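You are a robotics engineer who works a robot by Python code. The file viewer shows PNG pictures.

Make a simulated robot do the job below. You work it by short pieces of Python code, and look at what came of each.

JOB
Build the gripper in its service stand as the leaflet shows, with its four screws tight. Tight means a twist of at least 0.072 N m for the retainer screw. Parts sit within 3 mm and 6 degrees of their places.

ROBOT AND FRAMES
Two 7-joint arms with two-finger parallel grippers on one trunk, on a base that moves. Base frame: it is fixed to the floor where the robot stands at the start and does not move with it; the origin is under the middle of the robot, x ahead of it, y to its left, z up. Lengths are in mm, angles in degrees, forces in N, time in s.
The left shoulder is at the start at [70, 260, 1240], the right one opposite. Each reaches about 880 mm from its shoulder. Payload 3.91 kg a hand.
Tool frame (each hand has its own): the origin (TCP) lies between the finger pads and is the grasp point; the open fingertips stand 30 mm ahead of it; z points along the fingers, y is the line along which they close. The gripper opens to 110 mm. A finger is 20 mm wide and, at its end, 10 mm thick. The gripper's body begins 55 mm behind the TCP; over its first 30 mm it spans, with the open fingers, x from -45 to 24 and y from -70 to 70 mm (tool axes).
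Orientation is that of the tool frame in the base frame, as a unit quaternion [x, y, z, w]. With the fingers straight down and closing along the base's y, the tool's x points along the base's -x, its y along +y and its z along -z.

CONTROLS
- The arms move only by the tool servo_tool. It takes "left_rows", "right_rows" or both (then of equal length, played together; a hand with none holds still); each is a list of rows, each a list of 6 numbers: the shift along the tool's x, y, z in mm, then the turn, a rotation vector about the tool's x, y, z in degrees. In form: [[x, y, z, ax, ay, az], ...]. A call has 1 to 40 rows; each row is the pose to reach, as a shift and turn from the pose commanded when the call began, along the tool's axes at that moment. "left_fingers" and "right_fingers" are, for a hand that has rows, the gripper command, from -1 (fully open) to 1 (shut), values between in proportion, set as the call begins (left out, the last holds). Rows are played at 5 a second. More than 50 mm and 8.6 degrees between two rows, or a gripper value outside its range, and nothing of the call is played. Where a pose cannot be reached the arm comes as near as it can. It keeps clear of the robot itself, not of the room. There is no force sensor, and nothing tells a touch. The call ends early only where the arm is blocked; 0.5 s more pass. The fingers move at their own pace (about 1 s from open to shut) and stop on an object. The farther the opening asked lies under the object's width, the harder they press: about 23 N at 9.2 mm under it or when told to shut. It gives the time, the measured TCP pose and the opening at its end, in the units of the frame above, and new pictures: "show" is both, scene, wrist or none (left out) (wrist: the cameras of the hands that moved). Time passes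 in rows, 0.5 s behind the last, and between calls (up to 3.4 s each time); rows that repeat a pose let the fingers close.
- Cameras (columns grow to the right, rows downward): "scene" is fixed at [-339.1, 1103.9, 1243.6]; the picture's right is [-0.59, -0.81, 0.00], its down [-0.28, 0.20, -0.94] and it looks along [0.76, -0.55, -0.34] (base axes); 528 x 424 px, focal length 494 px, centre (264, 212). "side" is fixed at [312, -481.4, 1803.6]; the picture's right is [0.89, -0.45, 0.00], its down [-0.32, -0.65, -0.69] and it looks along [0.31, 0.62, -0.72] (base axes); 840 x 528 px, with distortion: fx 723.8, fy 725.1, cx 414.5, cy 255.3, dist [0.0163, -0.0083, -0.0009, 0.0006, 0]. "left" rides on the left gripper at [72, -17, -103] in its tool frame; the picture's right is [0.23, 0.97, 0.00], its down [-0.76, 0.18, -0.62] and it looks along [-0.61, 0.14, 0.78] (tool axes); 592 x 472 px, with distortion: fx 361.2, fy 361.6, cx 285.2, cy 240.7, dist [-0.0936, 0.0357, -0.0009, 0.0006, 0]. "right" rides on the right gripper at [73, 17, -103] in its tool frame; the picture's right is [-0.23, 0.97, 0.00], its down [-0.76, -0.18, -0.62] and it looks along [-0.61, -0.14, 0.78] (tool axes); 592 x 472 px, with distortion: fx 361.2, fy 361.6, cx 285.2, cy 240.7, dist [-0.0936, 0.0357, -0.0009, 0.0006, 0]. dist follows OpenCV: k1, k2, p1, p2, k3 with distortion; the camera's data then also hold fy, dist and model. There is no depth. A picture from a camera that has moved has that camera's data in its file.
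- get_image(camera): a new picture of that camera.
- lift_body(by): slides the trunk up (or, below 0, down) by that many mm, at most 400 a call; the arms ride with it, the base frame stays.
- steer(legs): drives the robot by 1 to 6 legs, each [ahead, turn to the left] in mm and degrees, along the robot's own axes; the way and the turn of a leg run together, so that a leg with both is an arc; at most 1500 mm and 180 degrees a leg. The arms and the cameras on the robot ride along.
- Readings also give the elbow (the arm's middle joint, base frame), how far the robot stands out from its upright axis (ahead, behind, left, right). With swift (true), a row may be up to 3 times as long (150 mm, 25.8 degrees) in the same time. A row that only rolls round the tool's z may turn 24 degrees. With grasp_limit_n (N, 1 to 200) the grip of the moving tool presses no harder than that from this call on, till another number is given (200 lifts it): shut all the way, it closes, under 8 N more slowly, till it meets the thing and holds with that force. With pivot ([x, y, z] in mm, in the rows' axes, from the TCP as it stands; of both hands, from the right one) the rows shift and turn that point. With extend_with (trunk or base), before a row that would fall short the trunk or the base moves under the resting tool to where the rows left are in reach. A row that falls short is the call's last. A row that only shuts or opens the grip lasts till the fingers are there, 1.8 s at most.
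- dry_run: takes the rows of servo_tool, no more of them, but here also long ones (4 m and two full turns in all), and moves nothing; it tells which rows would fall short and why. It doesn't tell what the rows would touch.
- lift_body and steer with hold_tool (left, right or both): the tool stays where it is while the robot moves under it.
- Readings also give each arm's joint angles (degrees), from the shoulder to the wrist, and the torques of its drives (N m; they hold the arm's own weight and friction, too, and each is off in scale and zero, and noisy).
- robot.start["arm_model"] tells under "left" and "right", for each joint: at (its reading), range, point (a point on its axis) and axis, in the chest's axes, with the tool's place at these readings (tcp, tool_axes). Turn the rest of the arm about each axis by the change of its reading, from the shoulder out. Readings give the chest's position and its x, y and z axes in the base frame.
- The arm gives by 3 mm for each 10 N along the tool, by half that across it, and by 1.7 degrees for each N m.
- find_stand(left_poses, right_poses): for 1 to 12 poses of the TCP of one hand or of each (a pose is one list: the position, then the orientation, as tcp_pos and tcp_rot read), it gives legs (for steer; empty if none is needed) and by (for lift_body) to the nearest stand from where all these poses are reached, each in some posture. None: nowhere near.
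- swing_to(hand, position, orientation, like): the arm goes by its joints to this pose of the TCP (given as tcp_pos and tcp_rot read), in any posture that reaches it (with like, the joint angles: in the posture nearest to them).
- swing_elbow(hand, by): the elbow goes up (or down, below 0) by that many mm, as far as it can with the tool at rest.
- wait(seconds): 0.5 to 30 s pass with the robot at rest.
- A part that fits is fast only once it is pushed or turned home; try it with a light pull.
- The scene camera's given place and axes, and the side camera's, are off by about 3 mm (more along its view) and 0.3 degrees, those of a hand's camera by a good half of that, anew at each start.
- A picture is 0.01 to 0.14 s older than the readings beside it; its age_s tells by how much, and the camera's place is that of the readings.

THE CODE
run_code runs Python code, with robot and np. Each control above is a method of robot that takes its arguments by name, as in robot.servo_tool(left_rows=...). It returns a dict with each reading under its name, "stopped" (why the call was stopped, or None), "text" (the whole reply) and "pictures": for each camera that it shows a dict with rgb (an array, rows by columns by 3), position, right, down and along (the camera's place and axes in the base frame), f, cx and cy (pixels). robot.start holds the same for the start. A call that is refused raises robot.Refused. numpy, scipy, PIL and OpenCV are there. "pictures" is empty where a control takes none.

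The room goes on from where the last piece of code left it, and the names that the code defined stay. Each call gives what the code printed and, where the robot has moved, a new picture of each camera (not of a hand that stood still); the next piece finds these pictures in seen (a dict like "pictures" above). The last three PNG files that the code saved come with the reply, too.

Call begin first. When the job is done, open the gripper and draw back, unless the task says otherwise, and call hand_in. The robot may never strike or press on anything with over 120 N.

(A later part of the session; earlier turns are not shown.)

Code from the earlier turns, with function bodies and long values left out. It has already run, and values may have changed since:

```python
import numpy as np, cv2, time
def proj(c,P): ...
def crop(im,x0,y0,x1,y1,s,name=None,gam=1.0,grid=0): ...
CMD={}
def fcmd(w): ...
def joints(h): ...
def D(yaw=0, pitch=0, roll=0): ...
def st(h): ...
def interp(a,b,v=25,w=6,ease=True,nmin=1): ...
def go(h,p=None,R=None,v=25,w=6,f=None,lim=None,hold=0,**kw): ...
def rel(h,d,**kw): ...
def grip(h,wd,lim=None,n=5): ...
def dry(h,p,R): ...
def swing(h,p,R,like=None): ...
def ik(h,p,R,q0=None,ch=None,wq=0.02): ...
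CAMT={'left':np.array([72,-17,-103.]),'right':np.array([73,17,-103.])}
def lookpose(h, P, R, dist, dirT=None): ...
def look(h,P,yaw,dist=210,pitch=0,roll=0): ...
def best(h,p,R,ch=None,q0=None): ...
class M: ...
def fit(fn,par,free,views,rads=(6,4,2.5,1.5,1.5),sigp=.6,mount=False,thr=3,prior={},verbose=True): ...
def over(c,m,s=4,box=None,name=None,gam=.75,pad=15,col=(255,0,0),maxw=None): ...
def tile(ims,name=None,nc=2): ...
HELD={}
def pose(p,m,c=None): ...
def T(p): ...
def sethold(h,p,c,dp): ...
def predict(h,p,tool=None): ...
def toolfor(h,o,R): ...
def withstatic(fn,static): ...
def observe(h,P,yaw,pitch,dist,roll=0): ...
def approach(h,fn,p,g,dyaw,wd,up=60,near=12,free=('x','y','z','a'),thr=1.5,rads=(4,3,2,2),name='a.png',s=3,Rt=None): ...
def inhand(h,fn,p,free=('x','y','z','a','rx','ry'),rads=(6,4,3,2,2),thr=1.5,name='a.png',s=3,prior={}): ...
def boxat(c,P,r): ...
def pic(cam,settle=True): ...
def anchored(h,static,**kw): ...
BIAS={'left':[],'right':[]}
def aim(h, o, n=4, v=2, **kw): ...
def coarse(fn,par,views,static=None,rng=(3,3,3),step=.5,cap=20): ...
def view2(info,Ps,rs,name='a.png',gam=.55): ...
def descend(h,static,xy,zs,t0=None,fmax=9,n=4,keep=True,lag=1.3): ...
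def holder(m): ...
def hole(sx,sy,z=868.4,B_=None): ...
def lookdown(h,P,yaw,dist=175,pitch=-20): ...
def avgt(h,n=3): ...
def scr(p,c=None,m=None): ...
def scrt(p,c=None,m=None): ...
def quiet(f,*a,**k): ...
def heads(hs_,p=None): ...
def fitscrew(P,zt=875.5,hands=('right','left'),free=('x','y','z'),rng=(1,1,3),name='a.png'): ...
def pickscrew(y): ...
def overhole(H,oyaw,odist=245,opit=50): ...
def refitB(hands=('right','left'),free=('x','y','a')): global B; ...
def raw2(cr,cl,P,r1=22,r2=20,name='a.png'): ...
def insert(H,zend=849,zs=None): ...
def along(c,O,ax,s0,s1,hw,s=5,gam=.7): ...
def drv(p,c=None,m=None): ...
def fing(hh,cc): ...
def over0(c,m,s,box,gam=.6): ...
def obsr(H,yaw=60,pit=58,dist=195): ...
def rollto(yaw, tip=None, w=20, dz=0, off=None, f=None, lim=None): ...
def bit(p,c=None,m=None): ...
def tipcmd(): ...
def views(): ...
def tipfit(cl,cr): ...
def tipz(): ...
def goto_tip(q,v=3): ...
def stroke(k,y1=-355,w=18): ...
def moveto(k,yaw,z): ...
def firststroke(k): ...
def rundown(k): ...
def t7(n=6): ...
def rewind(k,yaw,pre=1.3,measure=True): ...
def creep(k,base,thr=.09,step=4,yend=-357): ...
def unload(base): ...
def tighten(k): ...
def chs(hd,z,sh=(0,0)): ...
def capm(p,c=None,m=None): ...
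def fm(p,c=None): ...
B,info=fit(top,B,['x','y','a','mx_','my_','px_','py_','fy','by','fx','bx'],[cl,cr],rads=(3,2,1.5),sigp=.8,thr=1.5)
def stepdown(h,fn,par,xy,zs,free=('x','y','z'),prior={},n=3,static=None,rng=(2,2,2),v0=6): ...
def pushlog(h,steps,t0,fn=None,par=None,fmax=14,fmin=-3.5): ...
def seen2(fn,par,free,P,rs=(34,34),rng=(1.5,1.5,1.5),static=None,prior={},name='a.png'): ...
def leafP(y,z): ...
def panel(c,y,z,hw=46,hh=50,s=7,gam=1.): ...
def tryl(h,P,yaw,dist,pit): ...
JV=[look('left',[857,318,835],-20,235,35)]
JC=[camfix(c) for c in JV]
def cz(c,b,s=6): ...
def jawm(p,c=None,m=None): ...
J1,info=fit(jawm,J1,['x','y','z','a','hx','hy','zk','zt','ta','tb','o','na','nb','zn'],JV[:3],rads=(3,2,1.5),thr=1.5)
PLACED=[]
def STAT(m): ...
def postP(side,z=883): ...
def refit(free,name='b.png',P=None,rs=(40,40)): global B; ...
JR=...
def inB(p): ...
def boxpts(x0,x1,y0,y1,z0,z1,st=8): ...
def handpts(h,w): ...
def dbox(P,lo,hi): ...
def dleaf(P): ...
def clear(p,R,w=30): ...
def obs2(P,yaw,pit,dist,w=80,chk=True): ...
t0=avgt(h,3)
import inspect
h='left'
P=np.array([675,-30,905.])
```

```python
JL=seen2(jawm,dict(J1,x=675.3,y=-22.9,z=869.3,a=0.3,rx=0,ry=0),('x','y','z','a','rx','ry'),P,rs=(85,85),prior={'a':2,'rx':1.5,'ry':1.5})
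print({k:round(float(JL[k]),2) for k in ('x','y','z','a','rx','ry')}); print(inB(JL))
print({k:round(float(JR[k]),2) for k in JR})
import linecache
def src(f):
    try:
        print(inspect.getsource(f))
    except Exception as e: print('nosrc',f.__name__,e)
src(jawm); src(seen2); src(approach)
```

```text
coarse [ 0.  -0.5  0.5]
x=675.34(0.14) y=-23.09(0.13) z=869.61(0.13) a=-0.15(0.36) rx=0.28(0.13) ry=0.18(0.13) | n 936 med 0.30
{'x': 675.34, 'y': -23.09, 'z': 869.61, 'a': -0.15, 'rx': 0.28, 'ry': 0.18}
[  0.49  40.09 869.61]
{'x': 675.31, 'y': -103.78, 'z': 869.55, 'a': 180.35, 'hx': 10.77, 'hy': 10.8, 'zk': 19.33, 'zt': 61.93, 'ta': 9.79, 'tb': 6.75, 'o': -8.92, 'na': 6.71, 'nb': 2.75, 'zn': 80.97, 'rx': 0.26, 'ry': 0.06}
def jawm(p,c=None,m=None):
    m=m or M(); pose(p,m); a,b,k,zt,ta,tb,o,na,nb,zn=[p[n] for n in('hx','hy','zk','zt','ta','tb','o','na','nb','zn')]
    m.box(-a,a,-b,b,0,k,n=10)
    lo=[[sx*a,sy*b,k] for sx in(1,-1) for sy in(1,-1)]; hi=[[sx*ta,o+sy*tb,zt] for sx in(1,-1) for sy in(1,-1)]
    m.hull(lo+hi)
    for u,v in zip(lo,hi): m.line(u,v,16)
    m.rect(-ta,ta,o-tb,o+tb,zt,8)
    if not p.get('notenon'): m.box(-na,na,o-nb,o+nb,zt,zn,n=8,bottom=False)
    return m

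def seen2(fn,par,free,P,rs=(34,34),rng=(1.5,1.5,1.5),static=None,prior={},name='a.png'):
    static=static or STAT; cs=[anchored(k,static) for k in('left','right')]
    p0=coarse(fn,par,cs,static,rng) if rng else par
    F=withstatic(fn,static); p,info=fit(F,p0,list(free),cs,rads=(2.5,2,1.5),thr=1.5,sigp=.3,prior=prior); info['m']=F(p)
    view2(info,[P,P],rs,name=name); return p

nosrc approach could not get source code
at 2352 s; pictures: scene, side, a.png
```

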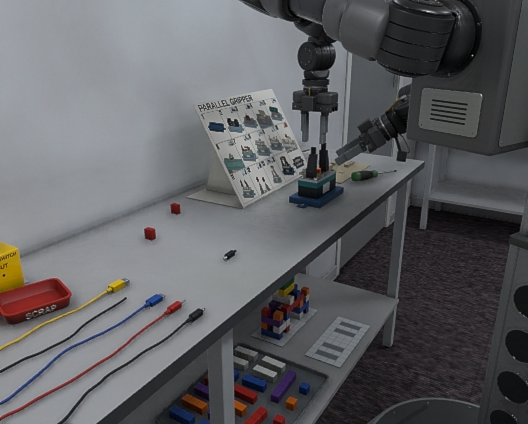

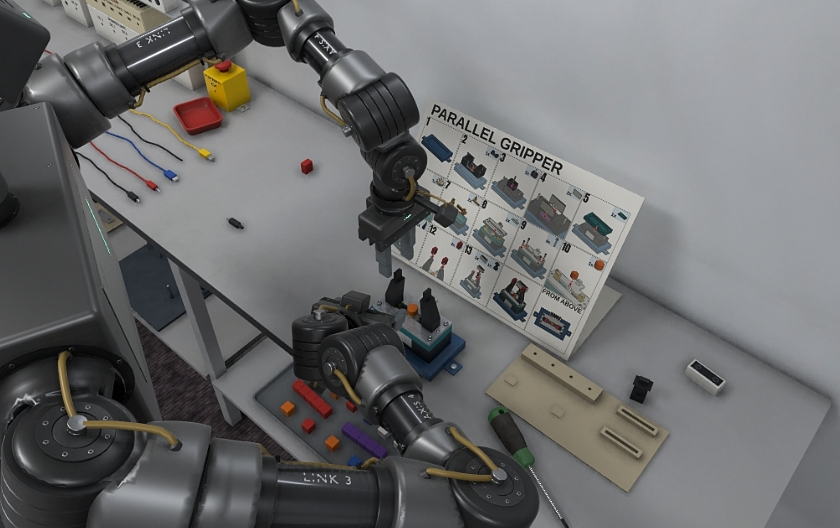

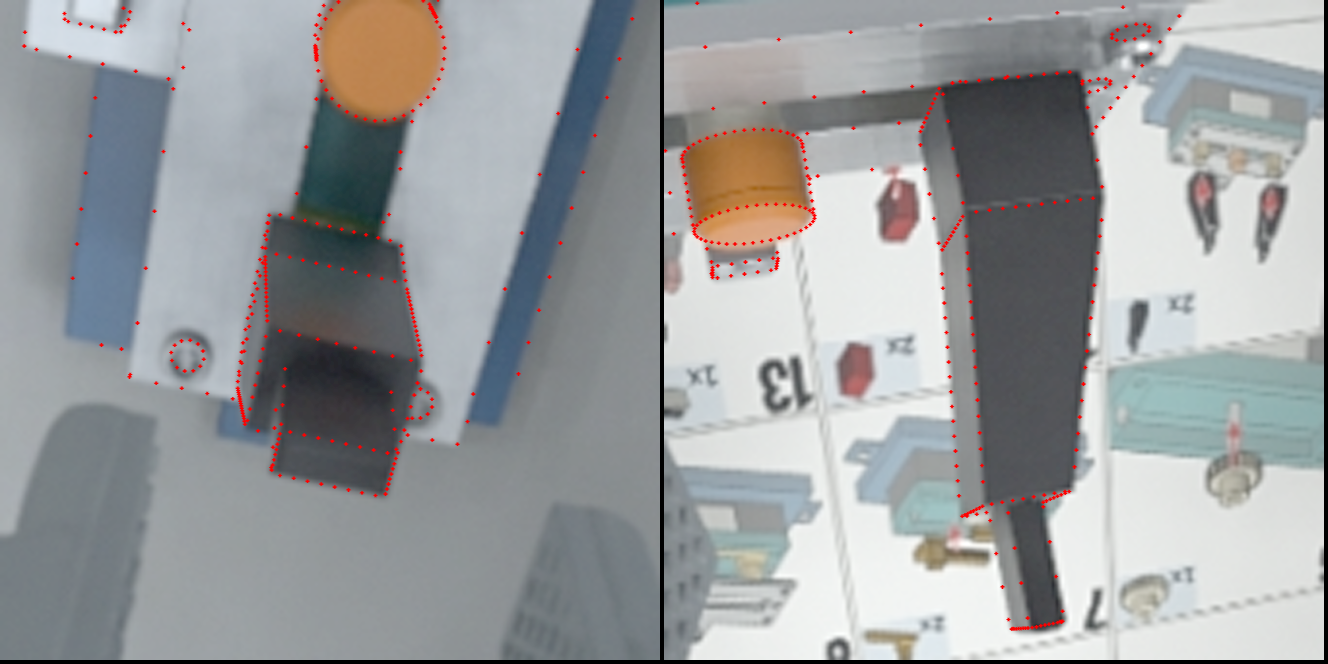

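```python
PLACED.append((jawm,JL))
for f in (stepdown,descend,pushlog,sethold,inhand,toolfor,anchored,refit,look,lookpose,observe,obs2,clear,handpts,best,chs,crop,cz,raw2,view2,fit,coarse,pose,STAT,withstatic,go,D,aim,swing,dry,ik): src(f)
print(type(JV),type(JC))
```

```text
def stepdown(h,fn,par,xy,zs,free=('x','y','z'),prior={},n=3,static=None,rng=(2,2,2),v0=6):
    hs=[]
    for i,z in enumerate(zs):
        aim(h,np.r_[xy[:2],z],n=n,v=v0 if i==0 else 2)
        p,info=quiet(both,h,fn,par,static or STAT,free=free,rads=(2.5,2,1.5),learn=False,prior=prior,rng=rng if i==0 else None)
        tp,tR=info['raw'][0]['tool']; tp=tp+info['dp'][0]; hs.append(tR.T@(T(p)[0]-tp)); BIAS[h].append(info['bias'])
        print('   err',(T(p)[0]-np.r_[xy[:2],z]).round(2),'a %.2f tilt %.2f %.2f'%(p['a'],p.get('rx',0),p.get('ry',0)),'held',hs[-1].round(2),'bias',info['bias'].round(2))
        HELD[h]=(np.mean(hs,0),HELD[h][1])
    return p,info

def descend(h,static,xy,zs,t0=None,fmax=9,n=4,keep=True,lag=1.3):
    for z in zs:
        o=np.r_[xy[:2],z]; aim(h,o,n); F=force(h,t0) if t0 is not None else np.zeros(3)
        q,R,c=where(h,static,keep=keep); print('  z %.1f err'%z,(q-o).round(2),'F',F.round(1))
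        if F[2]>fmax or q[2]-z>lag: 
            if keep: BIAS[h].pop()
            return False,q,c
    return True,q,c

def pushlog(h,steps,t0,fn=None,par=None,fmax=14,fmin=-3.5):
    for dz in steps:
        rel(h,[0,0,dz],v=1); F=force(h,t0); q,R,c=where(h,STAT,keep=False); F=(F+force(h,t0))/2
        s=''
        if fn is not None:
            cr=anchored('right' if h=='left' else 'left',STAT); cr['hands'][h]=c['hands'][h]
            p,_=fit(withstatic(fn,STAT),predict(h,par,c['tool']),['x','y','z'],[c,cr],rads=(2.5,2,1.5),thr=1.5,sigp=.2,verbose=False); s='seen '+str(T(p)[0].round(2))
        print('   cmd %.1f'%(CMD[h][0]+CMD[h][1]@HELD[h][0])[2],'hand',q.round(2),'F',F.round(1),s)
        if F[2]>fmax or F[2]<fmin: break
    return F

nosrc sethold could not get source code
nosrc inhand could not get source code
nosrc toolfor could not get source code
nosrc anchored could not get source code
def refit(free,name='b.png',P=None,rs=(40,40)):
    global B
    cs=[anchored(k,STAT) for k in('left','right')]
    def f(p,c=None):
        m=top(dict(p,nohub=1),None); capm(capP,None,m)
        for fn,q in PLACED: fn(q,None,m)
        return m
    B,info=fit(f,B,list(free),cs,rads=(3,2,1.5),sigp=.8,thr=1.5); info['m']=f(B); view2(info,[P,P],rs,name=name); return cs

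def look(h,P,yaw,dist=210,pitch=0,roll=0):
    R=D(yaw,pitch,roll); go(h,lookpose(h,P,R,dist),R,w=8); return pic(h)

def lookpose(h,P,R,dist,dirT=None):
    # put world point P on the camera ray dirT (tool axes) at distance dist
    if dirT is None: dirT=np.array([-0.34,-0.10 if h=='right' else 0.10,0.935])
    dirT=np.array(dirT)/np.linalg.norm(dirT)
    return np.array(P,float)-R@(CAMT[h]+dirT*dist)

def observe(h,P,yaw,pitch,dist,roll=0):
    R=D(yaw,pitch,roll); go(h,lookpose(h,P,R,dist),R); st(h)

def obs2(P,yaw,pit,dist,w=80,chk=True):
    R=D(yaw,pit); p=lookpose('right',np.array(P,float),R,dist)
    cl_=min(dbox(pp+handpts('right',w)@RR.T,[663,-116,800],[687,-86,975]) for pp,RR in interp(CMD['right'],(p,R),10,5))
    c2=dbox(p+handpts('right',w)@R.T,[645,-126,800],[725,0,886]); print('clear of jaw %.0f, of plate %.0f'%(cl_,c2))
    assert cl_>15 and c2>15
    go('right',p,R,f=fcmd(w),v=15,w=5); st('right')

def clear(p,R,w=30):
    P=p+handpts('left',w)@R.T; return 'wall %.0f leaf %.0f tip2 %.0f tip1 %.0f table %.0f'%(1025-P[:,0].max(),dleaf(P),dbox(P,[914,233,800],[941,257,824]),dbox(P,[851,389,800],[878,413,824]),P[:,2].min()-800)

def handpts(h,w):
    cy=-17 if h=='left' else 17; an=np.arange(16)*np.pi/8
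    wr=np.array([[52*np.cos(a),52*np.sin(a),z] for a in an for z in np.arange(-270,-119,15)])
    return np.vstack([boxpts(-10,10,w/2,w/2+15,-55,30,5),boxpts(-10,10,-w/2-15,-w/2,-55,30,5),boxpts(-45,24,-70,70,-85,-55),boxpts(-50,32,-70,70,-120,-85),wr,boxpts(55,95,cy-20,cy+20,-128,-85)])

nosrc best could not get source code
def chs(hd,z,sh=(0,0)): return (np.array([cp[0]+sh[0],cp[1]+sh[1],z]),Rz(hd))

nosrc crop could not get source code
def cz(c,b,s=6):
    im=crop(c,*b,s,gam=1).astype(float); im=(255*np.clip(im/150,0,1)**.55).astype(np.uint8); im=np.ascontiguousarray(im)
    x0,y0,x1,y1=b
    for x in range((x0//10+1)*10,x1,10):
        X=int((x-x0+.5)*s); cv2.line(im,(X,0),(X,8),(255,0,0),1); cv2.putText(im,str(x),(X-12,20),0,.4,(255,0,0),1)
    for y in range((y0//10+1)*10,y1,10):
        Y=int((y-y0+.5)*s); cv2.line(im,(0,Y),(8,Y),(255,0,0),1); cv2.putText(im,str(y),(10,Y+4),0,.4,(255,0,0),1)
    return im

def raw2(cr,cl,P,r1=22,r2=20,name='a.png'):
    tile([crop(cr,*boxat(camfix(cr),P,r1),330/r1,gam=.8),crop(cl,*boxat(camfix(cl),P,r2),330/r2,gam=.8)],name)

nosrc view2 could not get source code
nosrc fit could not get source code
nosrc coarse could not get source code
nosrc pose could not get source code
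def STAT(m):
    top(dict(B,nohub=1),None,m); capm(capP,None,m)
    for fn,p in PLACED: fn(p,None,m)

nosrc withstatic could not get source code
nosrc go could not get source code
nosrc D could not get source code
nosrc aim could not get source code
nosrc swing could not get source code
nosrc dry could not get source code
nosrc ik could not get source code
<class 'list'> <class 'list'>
at 2352 s; pictures: none, as the robot has not moved
```

```python
print(len(JV),len(JC),[c.keys() for c in JV[:1]],[c.keys() for c in JC[:1]])
ims=[]
for c in JC:
    for P in ([864.3,401.3,812],[927.7,245,812]):
        uv=proj(c,np.array([P]))
        print(np.round(c['position']),np.round(uv))
        u,v=np.ravel(uv)[:2]
        if 30<u<560 and 30<v<440: ims.append(crop(c,*boxat(c,np.array(P),36),5,gam=.8))
tile(ims,'a.png')
```

```text
4 4 [dict_keys(['position', 'right', 'down', 'along', 'f', 'cx', 'cy', 'fy', 'dist', 'model', 'age_s', 'rgb', 'isW', 'name', 'hands', 'tool', 'cmd', 'w', '_f'])] [dict_keys(['position', 'right', 'down', 'along', 'f', 'cx', 'cy', 'fy', 'dist', 'model', 'age_s', 'rgb', 'isW', 'name', 'hands', 'tool', 'cmd', 'w', 'name0'])]
[667. 361. 968.] [[431. 110.]]
[667. 361. 968.] [[227. 155.]]
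[ 769.  451. 1007.] [[408.  15.]]
[ 769.  451. 1007.] [[306. 197.]]
[ 902.  471. 1007.] [[276. -39.]]
[ 902.  471. 1007.] [[402. 169.]]
[ 831.  351. 1000.] [[-10000. -10000.]]
[ 831.  351. 1000.] [[344.  12.]]
at 2352 s; pictures: a.png
```

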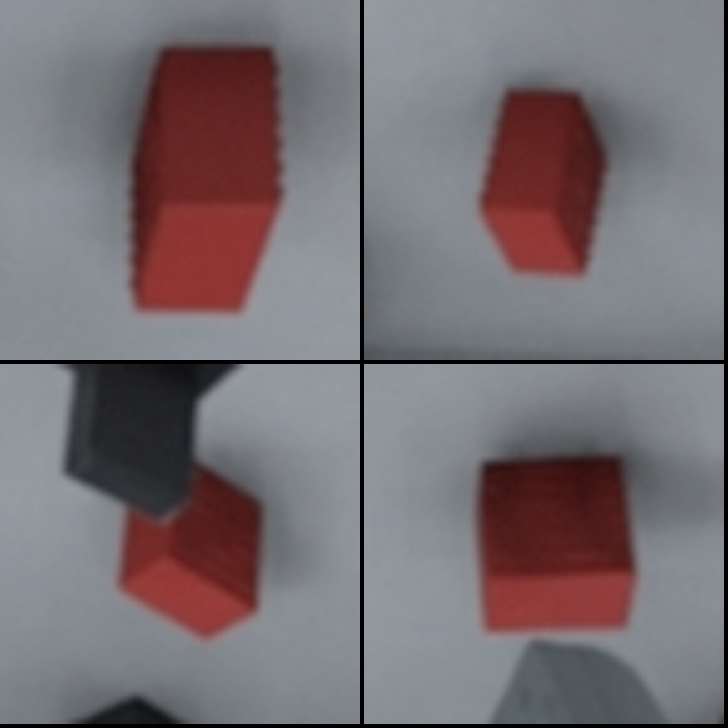

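```python
def tipm(p,c=None,m=None):
    m=m or M(); pose(p,m); m.box(-p['hx'],p['hx'],-p['hy'],p['hy'],0,p['H'],n=12); return m
T1=dict(x=864.3,y=401.3,z=799,a=0,hx=11,hy=7,H=24); T2=dict(T1,x=927.7,y=245)
def vis(c,P):
    u,v=np.ravel(proj(c,np.array([P])))[:2]; return 30<u<560 and 30<v<440
ims=[]
for nm,p in (('T1',T1),('T2',T2)):
    cs=[c for c in JV if vis(c,[p['x'],p['y'],812])]
    print(nm,len(cs))
    best_=None
    for a in (-20,-10,0,10,20):
        q,info=fit(tipm,dict(p,a=a),['x','y','a','hx','hy','H'],cs,rads=(8,6,4,3,2),sigp=.8,thr=2,prior={'hx':1,'hy':1,'H':1.5})
    globals()[nm]=q
    for c in info['cams'] if 'cams' in info else cs:
        ims.append(over(c,tipm(q),s=5,box=boxat(c,np.array([q['x'],q['y'],812]),36)))
print(info.keys())
tile(ims,'a.png',nc=3)
```

```text
T1 1
x=864.95(1.27) y=403.30(0.83) a=0.86(0.73) hx=10.87(0.22) hy=6.88(0.11) H=23.80(0.29) | n 90 med 0.09
x=864.95(1.27) y=403.30(0.83) a=0.86(0.73) hx=10.87(0.22) hy=6.88(0.11) H=23.80(0.29) | n 90 med 0.09
x=864.95(1.27) y=403.30(0.83) a=0.86(0.73) hx=10.87(0.22) hy=6.88(0.11) H=23.80(0.29) | n 90 med 0.09
x=864.95(1.27) y=403.30(0.83) a=0.87(0.73) hx=10.87(0.22) hy=6.88(0.11) H=23.80(0.29) | n 90 med 0.09
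x=864.95(1.27) y=403.30(0.83) a=0.87(0.73) hx=10.87(0.22) hy=6.88(0.11) H=23.80(0.29) | n 90 med 0.09
T2 3
x=928.38(0.59) y=244.64(0.63) a=-2.62(0.81) hx=10.77(0.11) hy=6.57(0.13) H=23.90(0.22) | n 241 med 0.11
x=928.38(0.59) y=244.64(0.63) a=-2.62(0.81) hx=10.77(0.11) hy=6.57(0.13) H=23.90(0.22) | n 241 med 0.11
x=928.38(0.59) y=244.64(0.63) a=-2.62(0.81) hx=10.77(0.11) hy=6.57(0.13) H=23.90(0.22) | n 242 med 0.11
x=928.38(0.59) y=244.64(0.63) a=-2.61(0.81) hx=10.77(0.11) hy=6.57(0.13) H=23.90(0.22) | n 242 med 0.11
x=928.38(0.59) y=244.64(0.63) a=-2.60(0.81) hx=10.77(0.11) hy=6.57(0.13) H=23.90(0.22) | n 242 med 0.11
dict_keys(['dp', 'mount', 'cams', 'sd'])
at 2352 s; pictures: a.png
```

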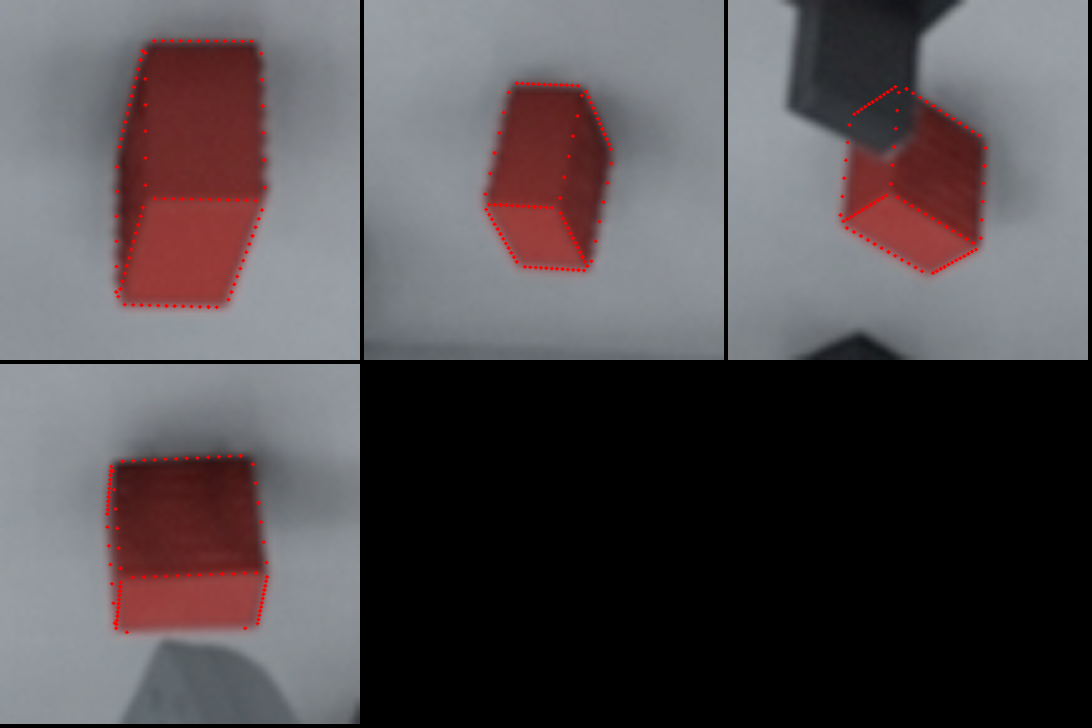

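```python
TD=dict(hx=10.8,hy=6.65,H=23.9); T1.update(TD); T2.update(TD)
print(joints('left'))
for nm,p in (('T1',T1),('T2',T2)):
    for yaw in (90,0,-90):
        R=D(p['a']+yaw)
        for z in (836,900):
            q=np.array([p['x'],p['y'],z]); print(nm,yaw,z,best('left',q,R),clear(q,R,40))
for nm,y in (('R',-95),('L',-32)):
    for yaw in (90,0):
        print(nm,yaw,best('left',np.array([675,y,970.]),D(yaw)))
```

```text
[ 106.1    7.5 -110.9   94.7  -69.7   14.5  -70.2]
T1 90 836 (array([ 88.7233894 ,   8.89559628, 120.21334248,  71.03011603,  60.98721537,   8.1435759 , -58.41133662]), np.float64(0.00048541049032367834), array([ 711.6526955 ,  258.26085806, 1209.92705243])) wall 90 leaf 174 tip2 111 tip1 6 table 6
T1 90 900 (array([ 98.30780316,   8.29137507, 121.1811535 ,  78.36330151,  59.59741802,  14.2931964 , -64.28736297]), np.float64(0.0004054508143326129), array([ 709.807993  ,  254.51136308, 1271.42861372])) wall 90 leaf 175 tip2 145 tip1 46 table 70
T1 0 836 (array([  29.11935747,   17.29443788,   25.54476639,   79.23424915,    3.64042851, -112.72589586,   -9.87833034]), np.float64(0.0016396416145480742), array([570.19512872, 362.30013207, 935.1388139 ])) wall 108 leaf 199 tip2 102 tip1 6 table 6
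T1 0 900 (array([  30.56081326,   17.34433918,   26.80545776,   86.79124299,   -0.01707919, -115.        ,   -7.58899072]), np.float64(25.798629171317305), array([577.02354077, 360.36112211, 940.32179278])) wall 108 leaf 199 tip2 127 tip1 46 table 70
T1 -90 836 (array([ 66.72780502,  16.68881553, 147.        ,   2.        , -84.        , 115.        ,  12.92463408]), np.float64(100.4585813087878), array([ 680.37311348,  314.98049808, 1068.57370036])) wall 89 leaf 218 tip2 122 tip1 6 table 6
T1 -90 900 (array([ 71.62082819,  18.31029032, 147.        ,   2.        , -84.        , 115.        ,  10.98378378]), np.float64(80.78818834229425), array([ 693.00001432,  320.53769875, 1097.48218771])) wall 89 leaf 220 tip2 145 tip1 46 table 70
T2 90 836 (array([  45.71865257,   11.17222207,    0.28127335,   54.25829933,   35.99082697, -102.96309172,   66.96424564]), np.float64(0.0011868063786300124), array([631.78640397, 279.72121612, 996.68848376])) wall 24 leaf 24 tip2 5 tip1 117 table 6
T2 90 900 (array([  45.88110864,   11.79659415,    7.86399183,   65.8102264 ,    6.30932765, -112.92756934,   90.7478011 ]), np.float64(0.00156658448860487), array([634.28419082, 287.39889696, 998.45796986])) wall 24 leaf 15 tip2 46 tip1 141 table 70
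T2 0 836 (array([  46.56933962,   11.47120883,   22.04355855,   52.46453213,  -41.63341255, -102.67027631,   38.09496876]), np.float64(0.0014040386357986397), array([ 636.96981348,  291.84826613, 1001.19603022])) wall 43 leaf 42 tip2 7 tip1 104 table 6
T2 0 900 (array([  45.88803887,   11.75084807,    8.04774374,   65.80978307,    5.88179345, -112.91495805,    1.04916977]), np.float64(0.0015653612280627808), array([634.25339594, 287.19601533, 998.45167035])) wall 43 leaf 40 tip2 47 tip1 125 table 70
T2 -90 836 (array([ 71.2382853 ,   4.0128746 , 147.        ,   2.        , -84.        , 115.        ,  22.06453053]), np.float64(114.17691236138396), array([ 675.71694709,  228.3475036 , 1088.08491327])) wall 25 leaf 59 tip2 5 tip1 110 table 6
T2 -90 900 (array([ 75.60268027,   4.69534907, 147.        ,   2.        , -84.        , 115.        ,  21.07208909]), np.float64(82.14310489304457), array([ 686.25285735,  228.72018019, 1115.12213512])) wall 25 leaf 59 tip2 46 tip1 141 table 70
R 90 (array([  34.09355815,  -16.72957096,  -23.04071199,   92.4651226 ,   -0.00235695, -115.        ,  141.30572536]), np.float64(56.91259290727758), array([498.06367523, 125.85366965, 952.41680131]))
R 0 (array([  34.10583073,  -16.73509025,  -23.03481449,   92.44473309,   -0.00506326, -115.        ,   51.30611237]), np.float64(56.89662136185696), array([498.10202193, 125.80277618, 952.47456778]))
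L 90 (array([  26.18781111,  -10.90267357,  -21.06339513,  107.41263014,    0.01849829, -115.        ,  136.69061614]), np.float64(73.4606843295353), array([480.06231566, 174.88057131, 914.87152006]))
L 0 (array([  26.198785  ,  -10.90571036,  -21.06281147,  107.397523  ,    0.01964442, -115.        ,   46.69117   ]), np.float64(73.4541240906221), array([480.10924744, 174.83957535, 914.91164076]))
at 2352 s; pictures: none, as the robot has not moved
```

```python
def follow(h,poses,q0=None,ch=None):
    q=joints(h) if q0 is None else q0; a=CMD[h]
    for b in poses:
        for p_,R_ in interp(a,b,25,6,False):
            q,e,el=ik(h,p_,R_,q0=q,ch=ch)
        print('  ',np.round(b[0]),q.round(0),'err %.2f'%e,'elbow',el.round(0)); a=b
    return q
for nm,p in (('T1',T1),('T2',T2)):
    for yaw in (90,45,0):
        R=D(p['a']+yaw); print(nm,yaw)
        follow('left',[(np.array([p['x'],p['y'],z]),R) for z in (900,836)])
for yaw in (90,0):
    print('asm',yaw); follow('left',[(np.array([675,y,z]),D(yaw)) for y,z in ((-95,1000),(-95,968),(-32,968))])
```

```text
T1 90
Traceback (most recent call last):
  File "code211", line 11, in <module>
    follow('left',[(np.array([p['x'],p['y'],z]),R) for z in (900,836)])
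    ~~~~~~^^^^^^^^^^^^^^^^^^^^^^^^^^^^^^^^^^^^^^^^^^^^^^^^^^^^^^^^^^^^^
  File "code211", line 5, in follow
    q,e,el=ik(h,p_,R_,q0=q,ch=ch)
    ^^^^^^
ValueError: not enough values to unpack (expected 3, got 2)
at 2352 s; pictures: none, as the robot has not moved
```

```python
def follow(h,poses,q0=None,ch=None):
    q=joints(h) if q0 is None else q0; a=CMD[h]
    for b in poses:
        for p_,R_ in interp(a,b,25,6,False):
            q,e=ik(h,p_,R_,q0=q,ch=ch)
        print('  ',np.round(b[0]),q.round(0),'err %.2f'%e); a=b
    return q
for nm,p in (('T1',T1),('T2',T2)):
    for yaw in (90,45,0):
        R=D(p['a']+yaw); print(nm,yaw)
        follow('left',[(np.array([p['x'],p['y'],z]),R) for z in (900,836)])
for yaw in (90,0):
    print('asm',yaw); follow('left',[(np.array([675,y,z]),D(yaw)) for y,z in ((-95,1000),(-95,968),(-32,968))])
print(dry('left',np.array([865,403,900.]),D(91)))
```

```text
T1 90
   [865. 403. 900.] [ 104.   54. -133.   78.  -60.   14. -131.] err 0.00
   [865. 403. 836.] [  95.   52. -133.   73.  -52.   13. -131.] err 0.00
T1 45
   [865. 403. 900.] [ 109.   51. -146.   80.  -51.   18. -171.] err 0.43
   [865. 403. 836.] [  99.   49. -145.   75.  -44.   17. -171.] err 0.00
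T1 0
   [865. 403. 900.] [ 110.   45. -146.  100.  -58.   -8. -171.] err 104.43
   [865. 403. 836.] [ 101.   43. -146.   93.  -52.  -10. -171.] err 105.83
T2 90
   [928. 245. 900.] [  97.   28. -136.   55.  -57.   28. -126.] err 0.00
   [928. 245. 836.] [  89.   26. -136.   48.  -52.   28. -127.] err 0.00
T2 45
   [928. 245. 900.] [ 100.   27. -144.   58.  -49.   32. -166.] err 0.00
   [928. 245. 836.] [  91.   25. -144.   51.  -45.   31. -165.] err 0.00
T2 0
   [928. 245. 900.] [ 106.   28. -146.   81.  -45.    9. -171.] err 89.28
   [928. 245. 836.] [  98.   26. -146.   74.  -41.    8. -171.] err 90.77
asm 90
   [ 675  -95 1000] [ 106.   -3. -112.   79.  -70.   20.  -74.] err 0.00
   [675 -95 968] [ 103.   -3. -114.   79.  -68.   17.  -74.] err 0.00
   [675 -32 968] [ 104.    7. -113.   93.  -68.   12.  -70.] err 0.00
asm 0
   [ 675  -95 1000] [ 113.   -6. -125.   83.  -55.   27. -157.] err 0.00
   [675 -95 968] [ 110.   -6. -126.   82.  -54.   24. -157.] err 0.00
   [675 -32 968] [ 111.    3. -126.   96.  -53.   18. -155.] err 0.00
every row is in reach
at 2352 s; pictures: scene, side
```

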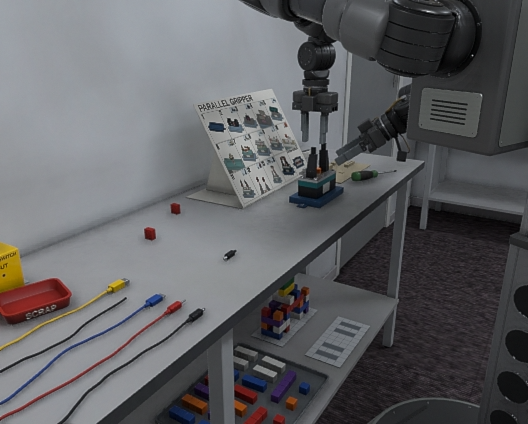

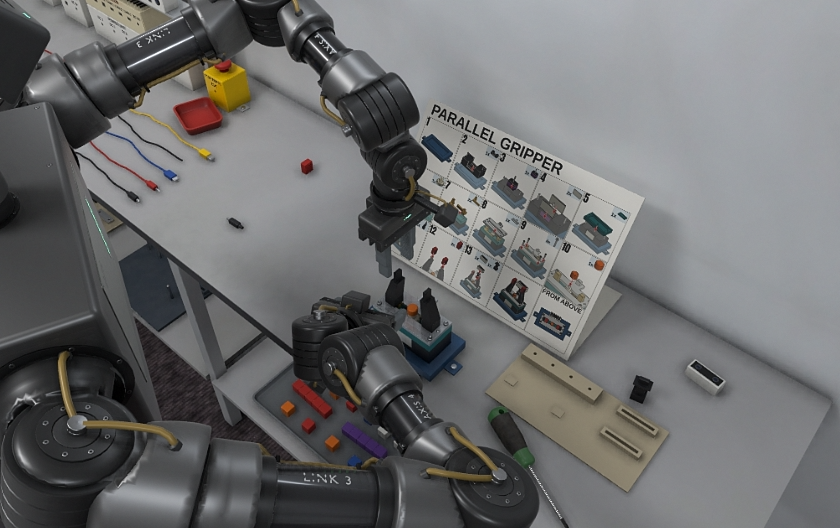

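```python
h='left'
R=D(T1['a']+90)
way=[(np.array([700,150,1000.]),R),(np.array([T1['x'],T1['y'],900.]),R)]
a=CMD[h]
for b in way:
    print(min(dleaf(p_+handpts(h,40)@R_.T) for p_,R_ in interp(a,b,10,5))); a=b
for p_,R_ in way: go(h,p_,R_,f=fcmd(40))
st(h)
p2,d=approach(h,tipm,T1,np.array([0,0,36.]),90,40,up=60,near=24,free=('x','y','z','a'),s=4)
print(d,p2)
```

```text
136.90203341588386
102.05851060410946
left p [863.8 403.4 899.6] ypr [90.8  0.1  0.3] w 40.2 | err [-1.2  0.1 -0.4] [ 0.1  0.3 -0.1] q [ 100.   56. -125.   77.  -65.   12. -134.] stop None
left p [866.1 402.1 857.1] ypr [90.7  0.1  0.3] w 40.2 | err [ 1.1 -1.2 -1.9] [ 0.1  0.3 -0.2] q [  94.   54. -125.   73.  -60.   11. -134.] stop None
x=865.28(0.61) y=402.74(0.66) z=799.22(0.37) a=1.85(0.75) | n 89 med 0.33
to go [ -0.76   0.52 -21.6 ]
[ -0.76459571   0.52168097 -21.59641972] {'x': np.float64(865.2817106342309), 'y': np.float64(402.73705992798415), 'z': np.float64(799.2159851821333), 'a': np.float64(1.8504487773193854), 'hx': 10.8, 'hy': 6.65, 'H': 23.9}
at 2360 s; pictures: scene, left, side, a.png
```

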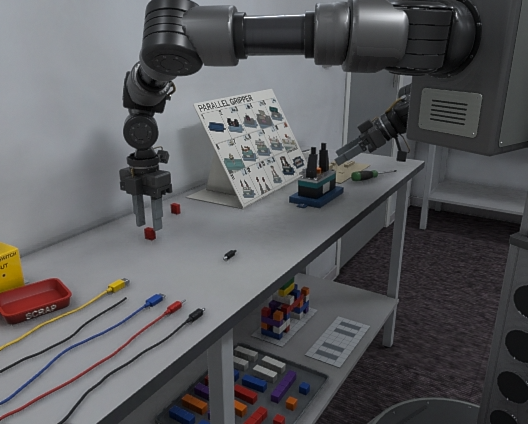

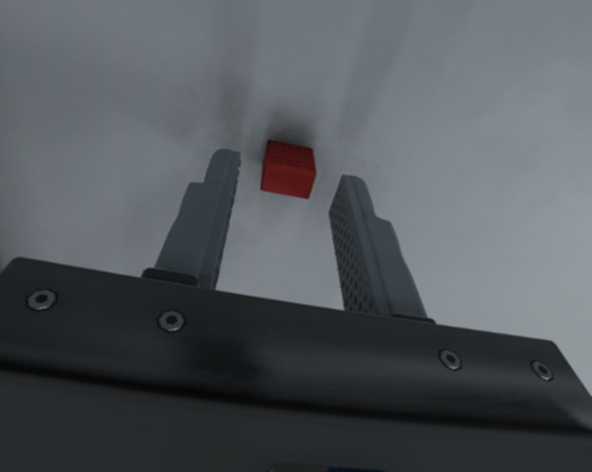

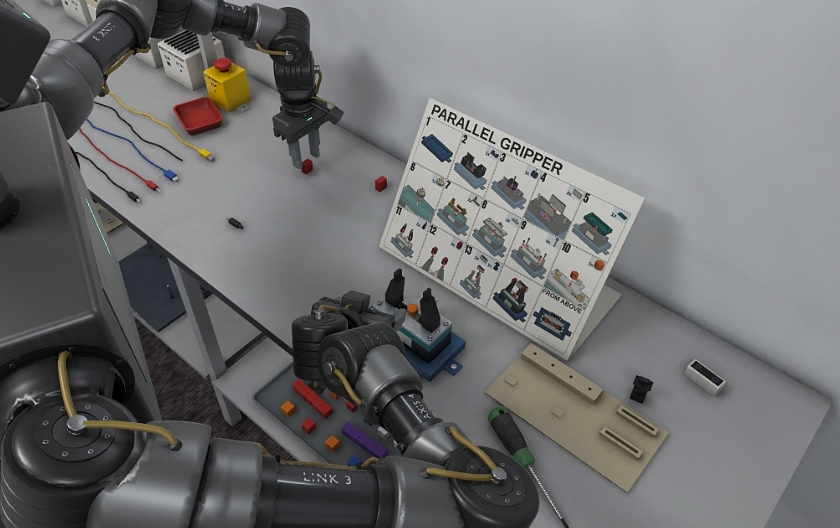

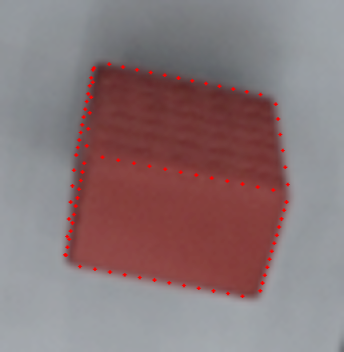

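```python
def refit1(h,fn,p,g,name='a.png',free=('x','y','z','a'),r=40,prior={'z':0.5}):
    c=pic(h); q,info=fit(fn,p,list(free),[c],rads=(4,3,2,2),thr=1.5,sigp=.05,prior=prior)
    o,Ro=T(q); d=o+Ro@g-c['tool'][0]
    over(info['cams'][0],fn(q),s=6,name=name); print('to go',d.round(2)); return q,d,c
g=np.array([0,0,36.])
rel(h,d*[1,1,0]+[0,0,d[2]+8],v=8)
p3,d,c=refit1(h,tipm,p2,g); rel(h,d,v=4)
p3,d,c=refit1(h,tipm,p3,g); st(h)
```

```text
x=865.63(0.11) y=403.19(0.24) z=799.62(0.43) a=1.44(0.78) | n 90 med 0.72
to go [-0.53 -0.68 -9.38]
x=864.54(0.09) y=403.01(0.24) z=799.93(0.37) a=2.22(0.66) | n 90 med 0.26
to go [ 1.83 -0.76  2.69]
left p [863.2 403.6 833.7] ypr [90.9  0.1  0.3] w 40.2 | err [-0.4  0.5 -2.3] [ 0.1  0.3 -0. ] q [  91.   53. -125.   72.  -57.   11. -134.] stop None
at 2363 s; pictures: scene, left, side, a.png
```

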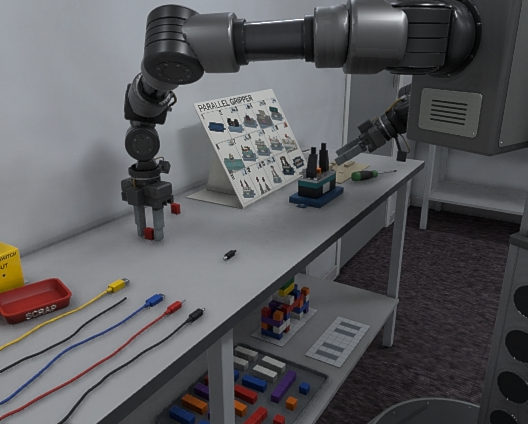

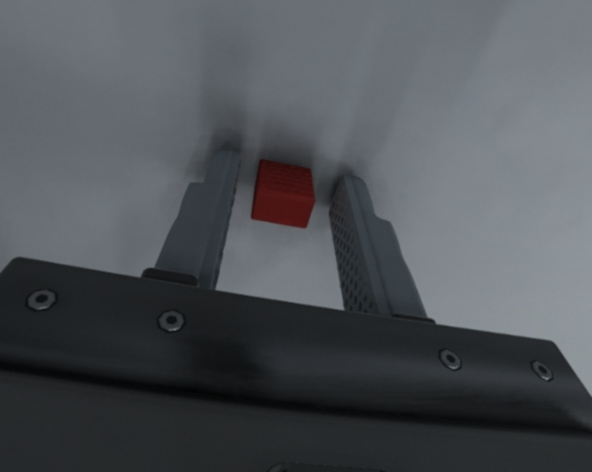

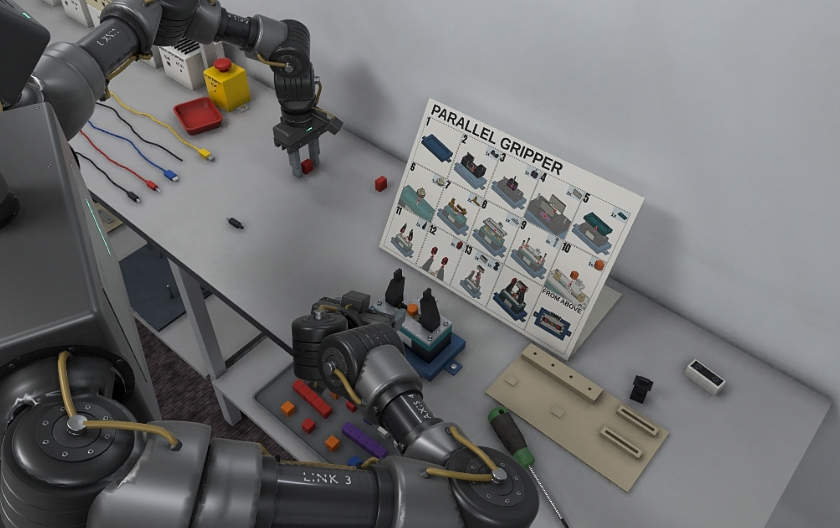

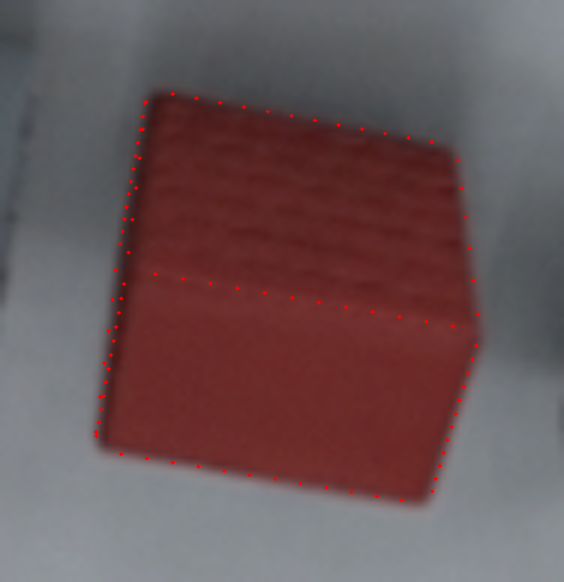

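```python
rel(h,d*[0.9,1,0.9],v=2)
p3,d,c=refit1(h,tipm,p3,g); st(h)
grip(h,27)
p3,d,c=refit1(h,tipm,p3,g)
grip(h,0); st(h)
p4,d,c=refit1(h,tipm,p3,g)
sethold(h,p4,c,np.zeros(3)); print(HELD[h])
rel(h,[0,0,15],v=6); rel(h,[0,0,45],v=20); st(h)
p5=inhand(h,tipm,p4,prior={'a':1,'rx':1,'ry':1},s=6); print(HELD[h])
```

```text
x=864.13(0.10) y=403.61(0.24) z=800.37(0.40) a=1.91(0.73) | n 90 med 0.42
to go [-0.64  0.34 -1.06]
left p [865.1 402.6 835.9] ypr [90.9  0.1  0.3] w 40.2 | err [-0.2  0.2 -2.5] [ 0.1  0.3 -0. ] q [  91.   53. -125.   72.  -58.   11. -135.] stop None
x=864.04(0.10) y=403.49(0.24) z=800.68(0.38) a=1.48(0.70) | n 90 med 0.32
to go [-0.93  0.21 -0.45]
left p [865.6 403.4 836.3] ypr [90.8  0.   0.4] w 21.4 | err [ 0.3  1.  -2.1] [-0.   0.4 -0.1] q [  91.   53. -125.   71.  -58.   11. -135.] stop None
x=865.92(0.47) y=402.90(0.28) z=800.92(0.45) a=1.57(1.07) | n 35 med 0.39
to go [-0.18  0.12  0.24]
held [-0.12 -0.11 35.76]
(array([-0.12323084, -0.11385944, 35.75677719]), array([[-0.01491212, -0.99988881,  0.00002918],
       [-0.9998546 ,  0.01491185,  0.00827104],
       [-0.00827056,  0.00009417, -0.99996579]]))
left p [865.1 403.5 896.8] ypr [90.9 -0.2  0.3] w 21.4 | err [-0.2  1.1 -1.6] [-0.2  0.3 -0. ] q [  99.   55. -124.   76.  -65.   11. -134.] stop None
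numpy/_core/fromnumeric.py:3860: RuntimeWarning: Mean of empty slice.
  return _methods._mean(a, axis=axis, dtype=dtype,
numpy/_core/_methods.py:144: RuntimeWarning: invalid value encountered in scalar divide
  ret = ret.dtype.type(ret / rcount)
x=865.92(50.00) y=402.90(50.00) z=800.92(50.00) a=1.57(1.00) rx=0.00(1.00) ry=0.00(1.00) | n 0 med nan
held [ 0.43 -2.28 96.83]
(array([ 0.4313443 , -2.27699379, 96.83398091]), array([[-0.0132905 , -0.99991162, -0.00033478],
       [-0.99989258,  0.01328818,  0.00618539],
       [-0.00618039,  0.00041695, -0.99998081]]))
at 2371 s; pictures: scene, left, side, a.png
```

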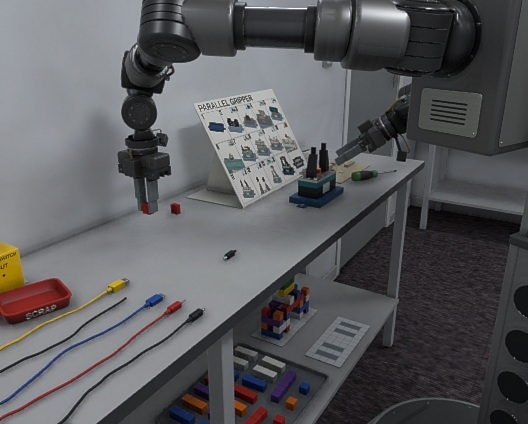

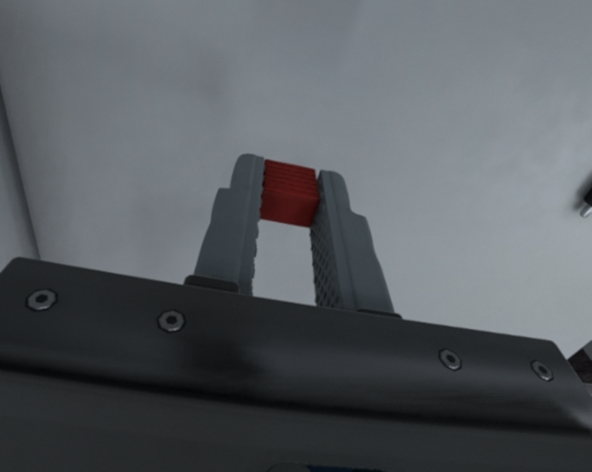

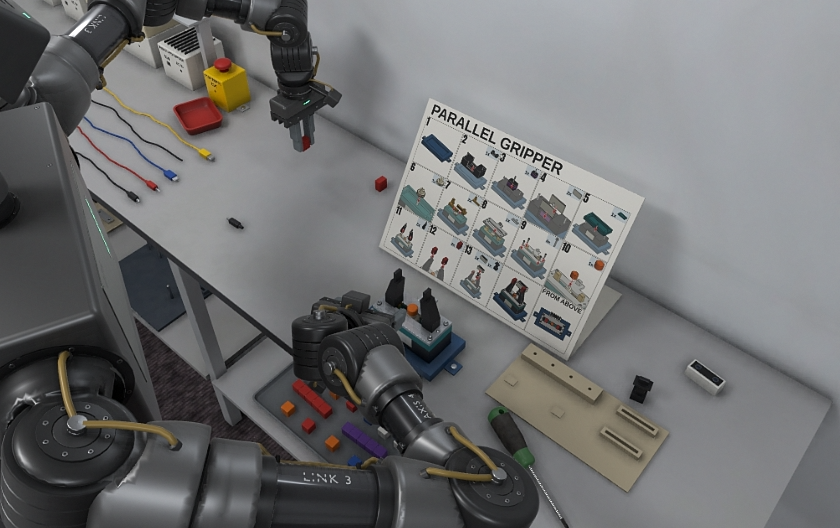

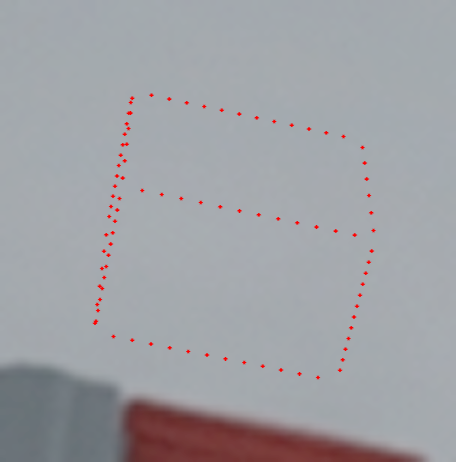

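```python
sethold(h,p4,c,np.zeros(3))
p5=inhand(h,tipm,predict(h,dict(p4,rx=0,ry=0)),prior={'a':1,'rx':1,'ry':1,'z':0.5,'x':0.3},s=6); print(HELD[h])
```

```text
held [-0.12 -0.11 35.76]
x=865.06(0.24) y=404.15(0.28) z=860.77(0.45) a=1.56(0.73) rx=-0.66(0.50) ry=0.27(0.68) | n 44 med 0.22
held [-0.83 -1.05 36.9 ]
(array([-0.83033111, -1.04742539, 36.90429992]), array([[-0.01331323, -0.99983953, -0.01198644],
       [-0.99991041,  0.01329562,  0.00154789],
       [-0.00138828,  0.01200598, -0.99992696]]))
at 2372 s; pictures: scene, side, a.png
```

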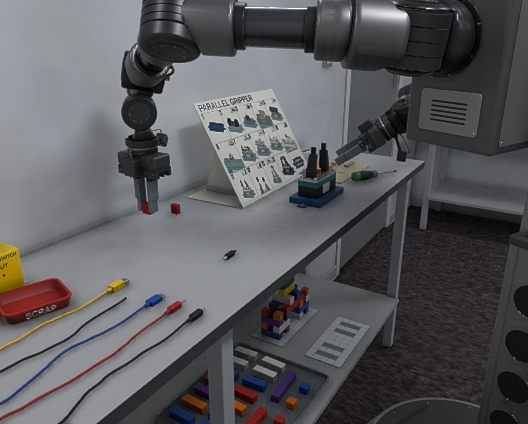

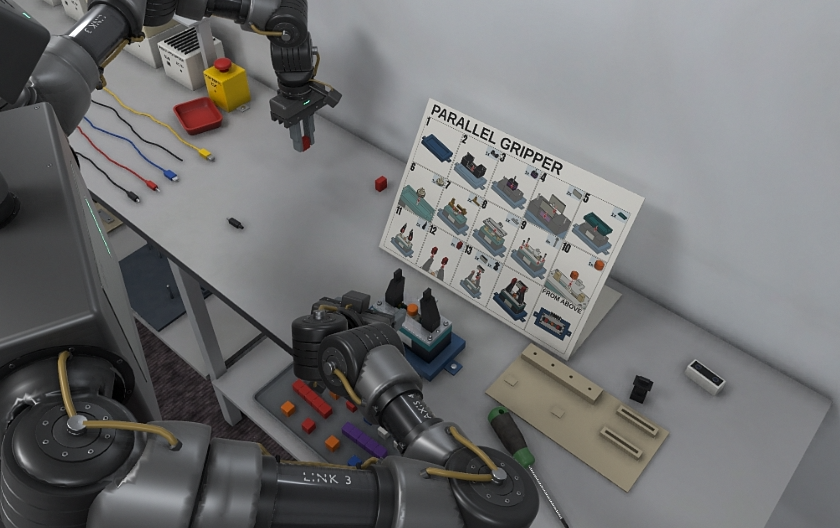

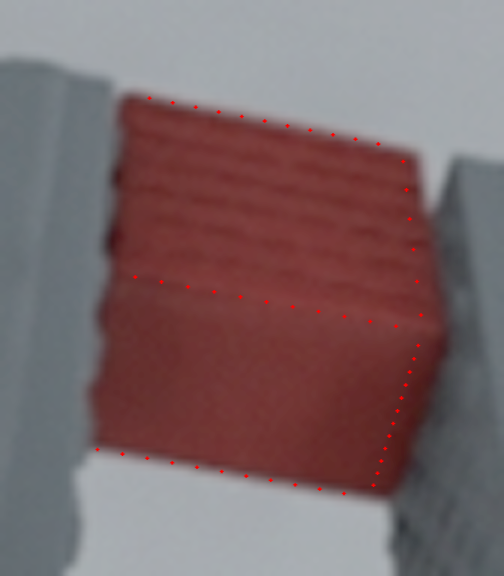

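```python
HELD[h]=(np.array([-0.7,0,36.6]),np.array([[0,-1.,0],[-1,0,0],[0,0,-1]]))
def tenon(J,z=None):
    o,Ro=T(J); return o+Ro@np.array([0,J['o'],J['zn'] if z is None else z])
print(tenon(JR),tenon(JL),tenon(JR,JR['zt']),tenon(JL,JL['zt']))
from scipy.spatial import cKDTree
def hh(a,wa,b,wb):
    PA=a[0]+handpts('left',wa)@a[1].T; PB=b[0]+handpts('right',wb)@b[1].T
    return cKDTree(PA).query(PB)[0].min()
def asmclear(h,p,R,w):
    P=p+handpts(h,w)@R.T
    return min(dbox(P,[663,-116,800],[687,-86,957]),dbox(P,[663,-41,800],[687,-11,957]),dbox(P,[640,-130,800],[728,4,888]))
Lp=(np.array([675,-95,968.]),D(90))
for yaw in (10,22,35):
  for pit in (50,55,62):
    for dist in (210,235):
        R=D(yaw,pit); p=lookpose('right',np.array([675,-95,940.]),R,dist)
        q,e=ik('right',p,R,q0=joints('right'))
        print(yaw,pit,dist,p.round(0),'cam',(p+R@CAMT['right']).round(0),'asm %.0f hand %.0f'%(asmclear('right',p,R,80),hh(Lp,22,(p,R),80)),q.round(0),'%.1f'%e)
print(CMD['right'][0],joints('right'))
```

```text
[675.17178607 -94.49129372 950.47627677] [675.57114324 -32.41370392 950.53529156] [675.19188206 -94.57858056 931.43640637] [675.51159009 -32.31990427 931.49553466]
10 50 210 [ 605. -103. 1001.] cam [ 478. -108. 1012.] asm 44 hand 9 [  95.   17. -106.  131.  -62.  -54.  162.] 0.1
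10 50 235 [ 582. -105. 1009.] cam [ 455. -110. 1020.] asm 65 hand 20 [ 114.    6. -131.  136.  -39.  -57.  171.] 0.2
10 55 210 [ 600. -104.  995.] cam [ 473. -109.  994.] asm 44 hand 20 [  92.   19. -108.  133.  -57.  -63.  156.] 0.1
10 55 235 [ 576. -106. 1001.] cam [ 449. -111. 1001.] asm 66 hand 29 [ 107.    9. -127.  138.  -45.  -67.  170.] 0.1
10 62 210 [ 594. -105.  985.] cam [ 468. -110.  969.] asm 45 hand 32 [ 60.  32. -87. 133. -16. -72.  88.] 0.1
10 62 235 [ 569. -107.  988.] cam [ 443. -112.  973.] asm 67 hand 41 [ 56.  32. -80. 138. -31. -75.  98.] 0.1
22 50 210 [ 608. -118. 1001.] cam [ 485. -149. 1012.] asm 43 hand 7 [ 86.  30. -96. 129. -46. -44. 124.] 0.0
22 50 235 [ 586. -124. 1009.] cam [ 462. -156. 1020.] asm 64 hand 24 [ 89.  32. -99. 134. -46. -45. 128.] 0.0
22 55 210 [ 604. -119.  995.] cam [ 480. -151.  994.] asm 43 hand 18 [ 78.  34. -94. 130. -36. -49. 110.] 0.0
22 55 235 [ 580. -126. 1001.] cam [ 457. -158. 1001.] asm 64 hand 32 [ 80.  37. -96. 135. -36. -51. 113.] 0.0
22 62 210 [ 598. -122.  985.] cam [ 475. -153.  969.] asm 44 hand 32 [ 65.  39. -89. 131. -16. -51.  85.] 0.0
22 62 235 [ 574. -129.  988.] cam [ 452. -160.  973.] asm 64 hand 43 [ 63.  42. -88. 135. -16. -53.  83.] 0.0
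35 50 210 [ 615. -132. 1001.] cam [ 502. -190. 1012.] asm 44 hand 8 [ 82.  37. -92. 123. -38. -27. 101.] 0.0
35 50 235 [ 594. -143. 1009.] cam [ 482. -202. 1020.] asm 63 hand 24 [ 83.  41. -92. 127. -39. -27. 103.] 0.0
35 55 210 [ 611. -135.  995.] cam [ 498. -194.  994.] asm 44 hand 19 [ 77.  40. -91. 124. -30. -29.  93.] 0.0
35 55 235 [ 590. -147. 1001.] cam [ 477. -205. 1001.] asm 63 hand 32 [ 77.  44. -91. 128. -30. -29.  93.] 0.0
35 62 210 [ 606. -138.  985.] cam [ 493. -196.  969.] asm 44 hand 33 [ 69.  44. -90. 125. -17. -28.  80.] 0.0
35 62 235 [ 584. -150.  988.] cam [ 472. -209.  973.] asm 63 hand 43 [ 68.  48. -90. 128. -17. -28.  79.] 0.0
[590.11514029 -51.74253927 943.46672239] [ 68.1  25.  -96.1 128.2 -28.8 -61.8 102.5]
at 2372 s; pictures: none, as the robot has not moved
```

```python
def obs3(P,yaw,pit,dist,w=80,h='right'):
    R=D(yaw,pit); p=lookpose(h,np.array(P,float),R,dist)
    c=min(asmclear(h,a_,b_,w) for a_,b_ in interp(CMD[h],(p,R),10,5)); print('path clear %.0f'%c); assert c>15
    go(h,p,R,f=fcmd(w),v=15,w=5); st(h)
obs3([675,-95,918],22,55,235)
h='left'
R=D(90.3)
go(h,np.array([780,250,1010.]),R); go(h,np.array([675,60,1025.]),R); go(h,np.array([675,-95,1015.]),R,v=15); st(h)
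BIAS[h]=[]
c=anchored(h,STAT); BIAS[h]=[c['tool'][0]-CMD[h][0]]; print(BIAS[h])
Pt=tenon(JR)
cs=refit(('x','y'),P=Pt,rs=(50,50)); print(B['x'],B['y'])
```

```text
path clear 25
right p [ 579.1 -125.1  979.2] ypr [22.2 54.7 -0.3] w 79.7 | err [-1.3  0.9  0.2] [-0.3  0.2 -0. ] q [ 74.  37. -94. 134. -33. -52. 106.] stop None
left p [ 673.8  -94.9 1013.7] ypr [90.2 -0.2  0. ] w 21.4 | err [-1.2  0.1 -1.3] [-0.2  0.  -0.1] q [ 109.   -3. -114.   81.  -68.   23.  -73.] stop None
[array([ 0.5372821 ,  0.78716696, -0.84527949])]
x=675.13(0.10) y=-63.08(0.08) | n 1081 med 0.30
675.1271524912177 -63.0814605905093
at 2383 s; pictures: scene, right, left, side, b.png
```

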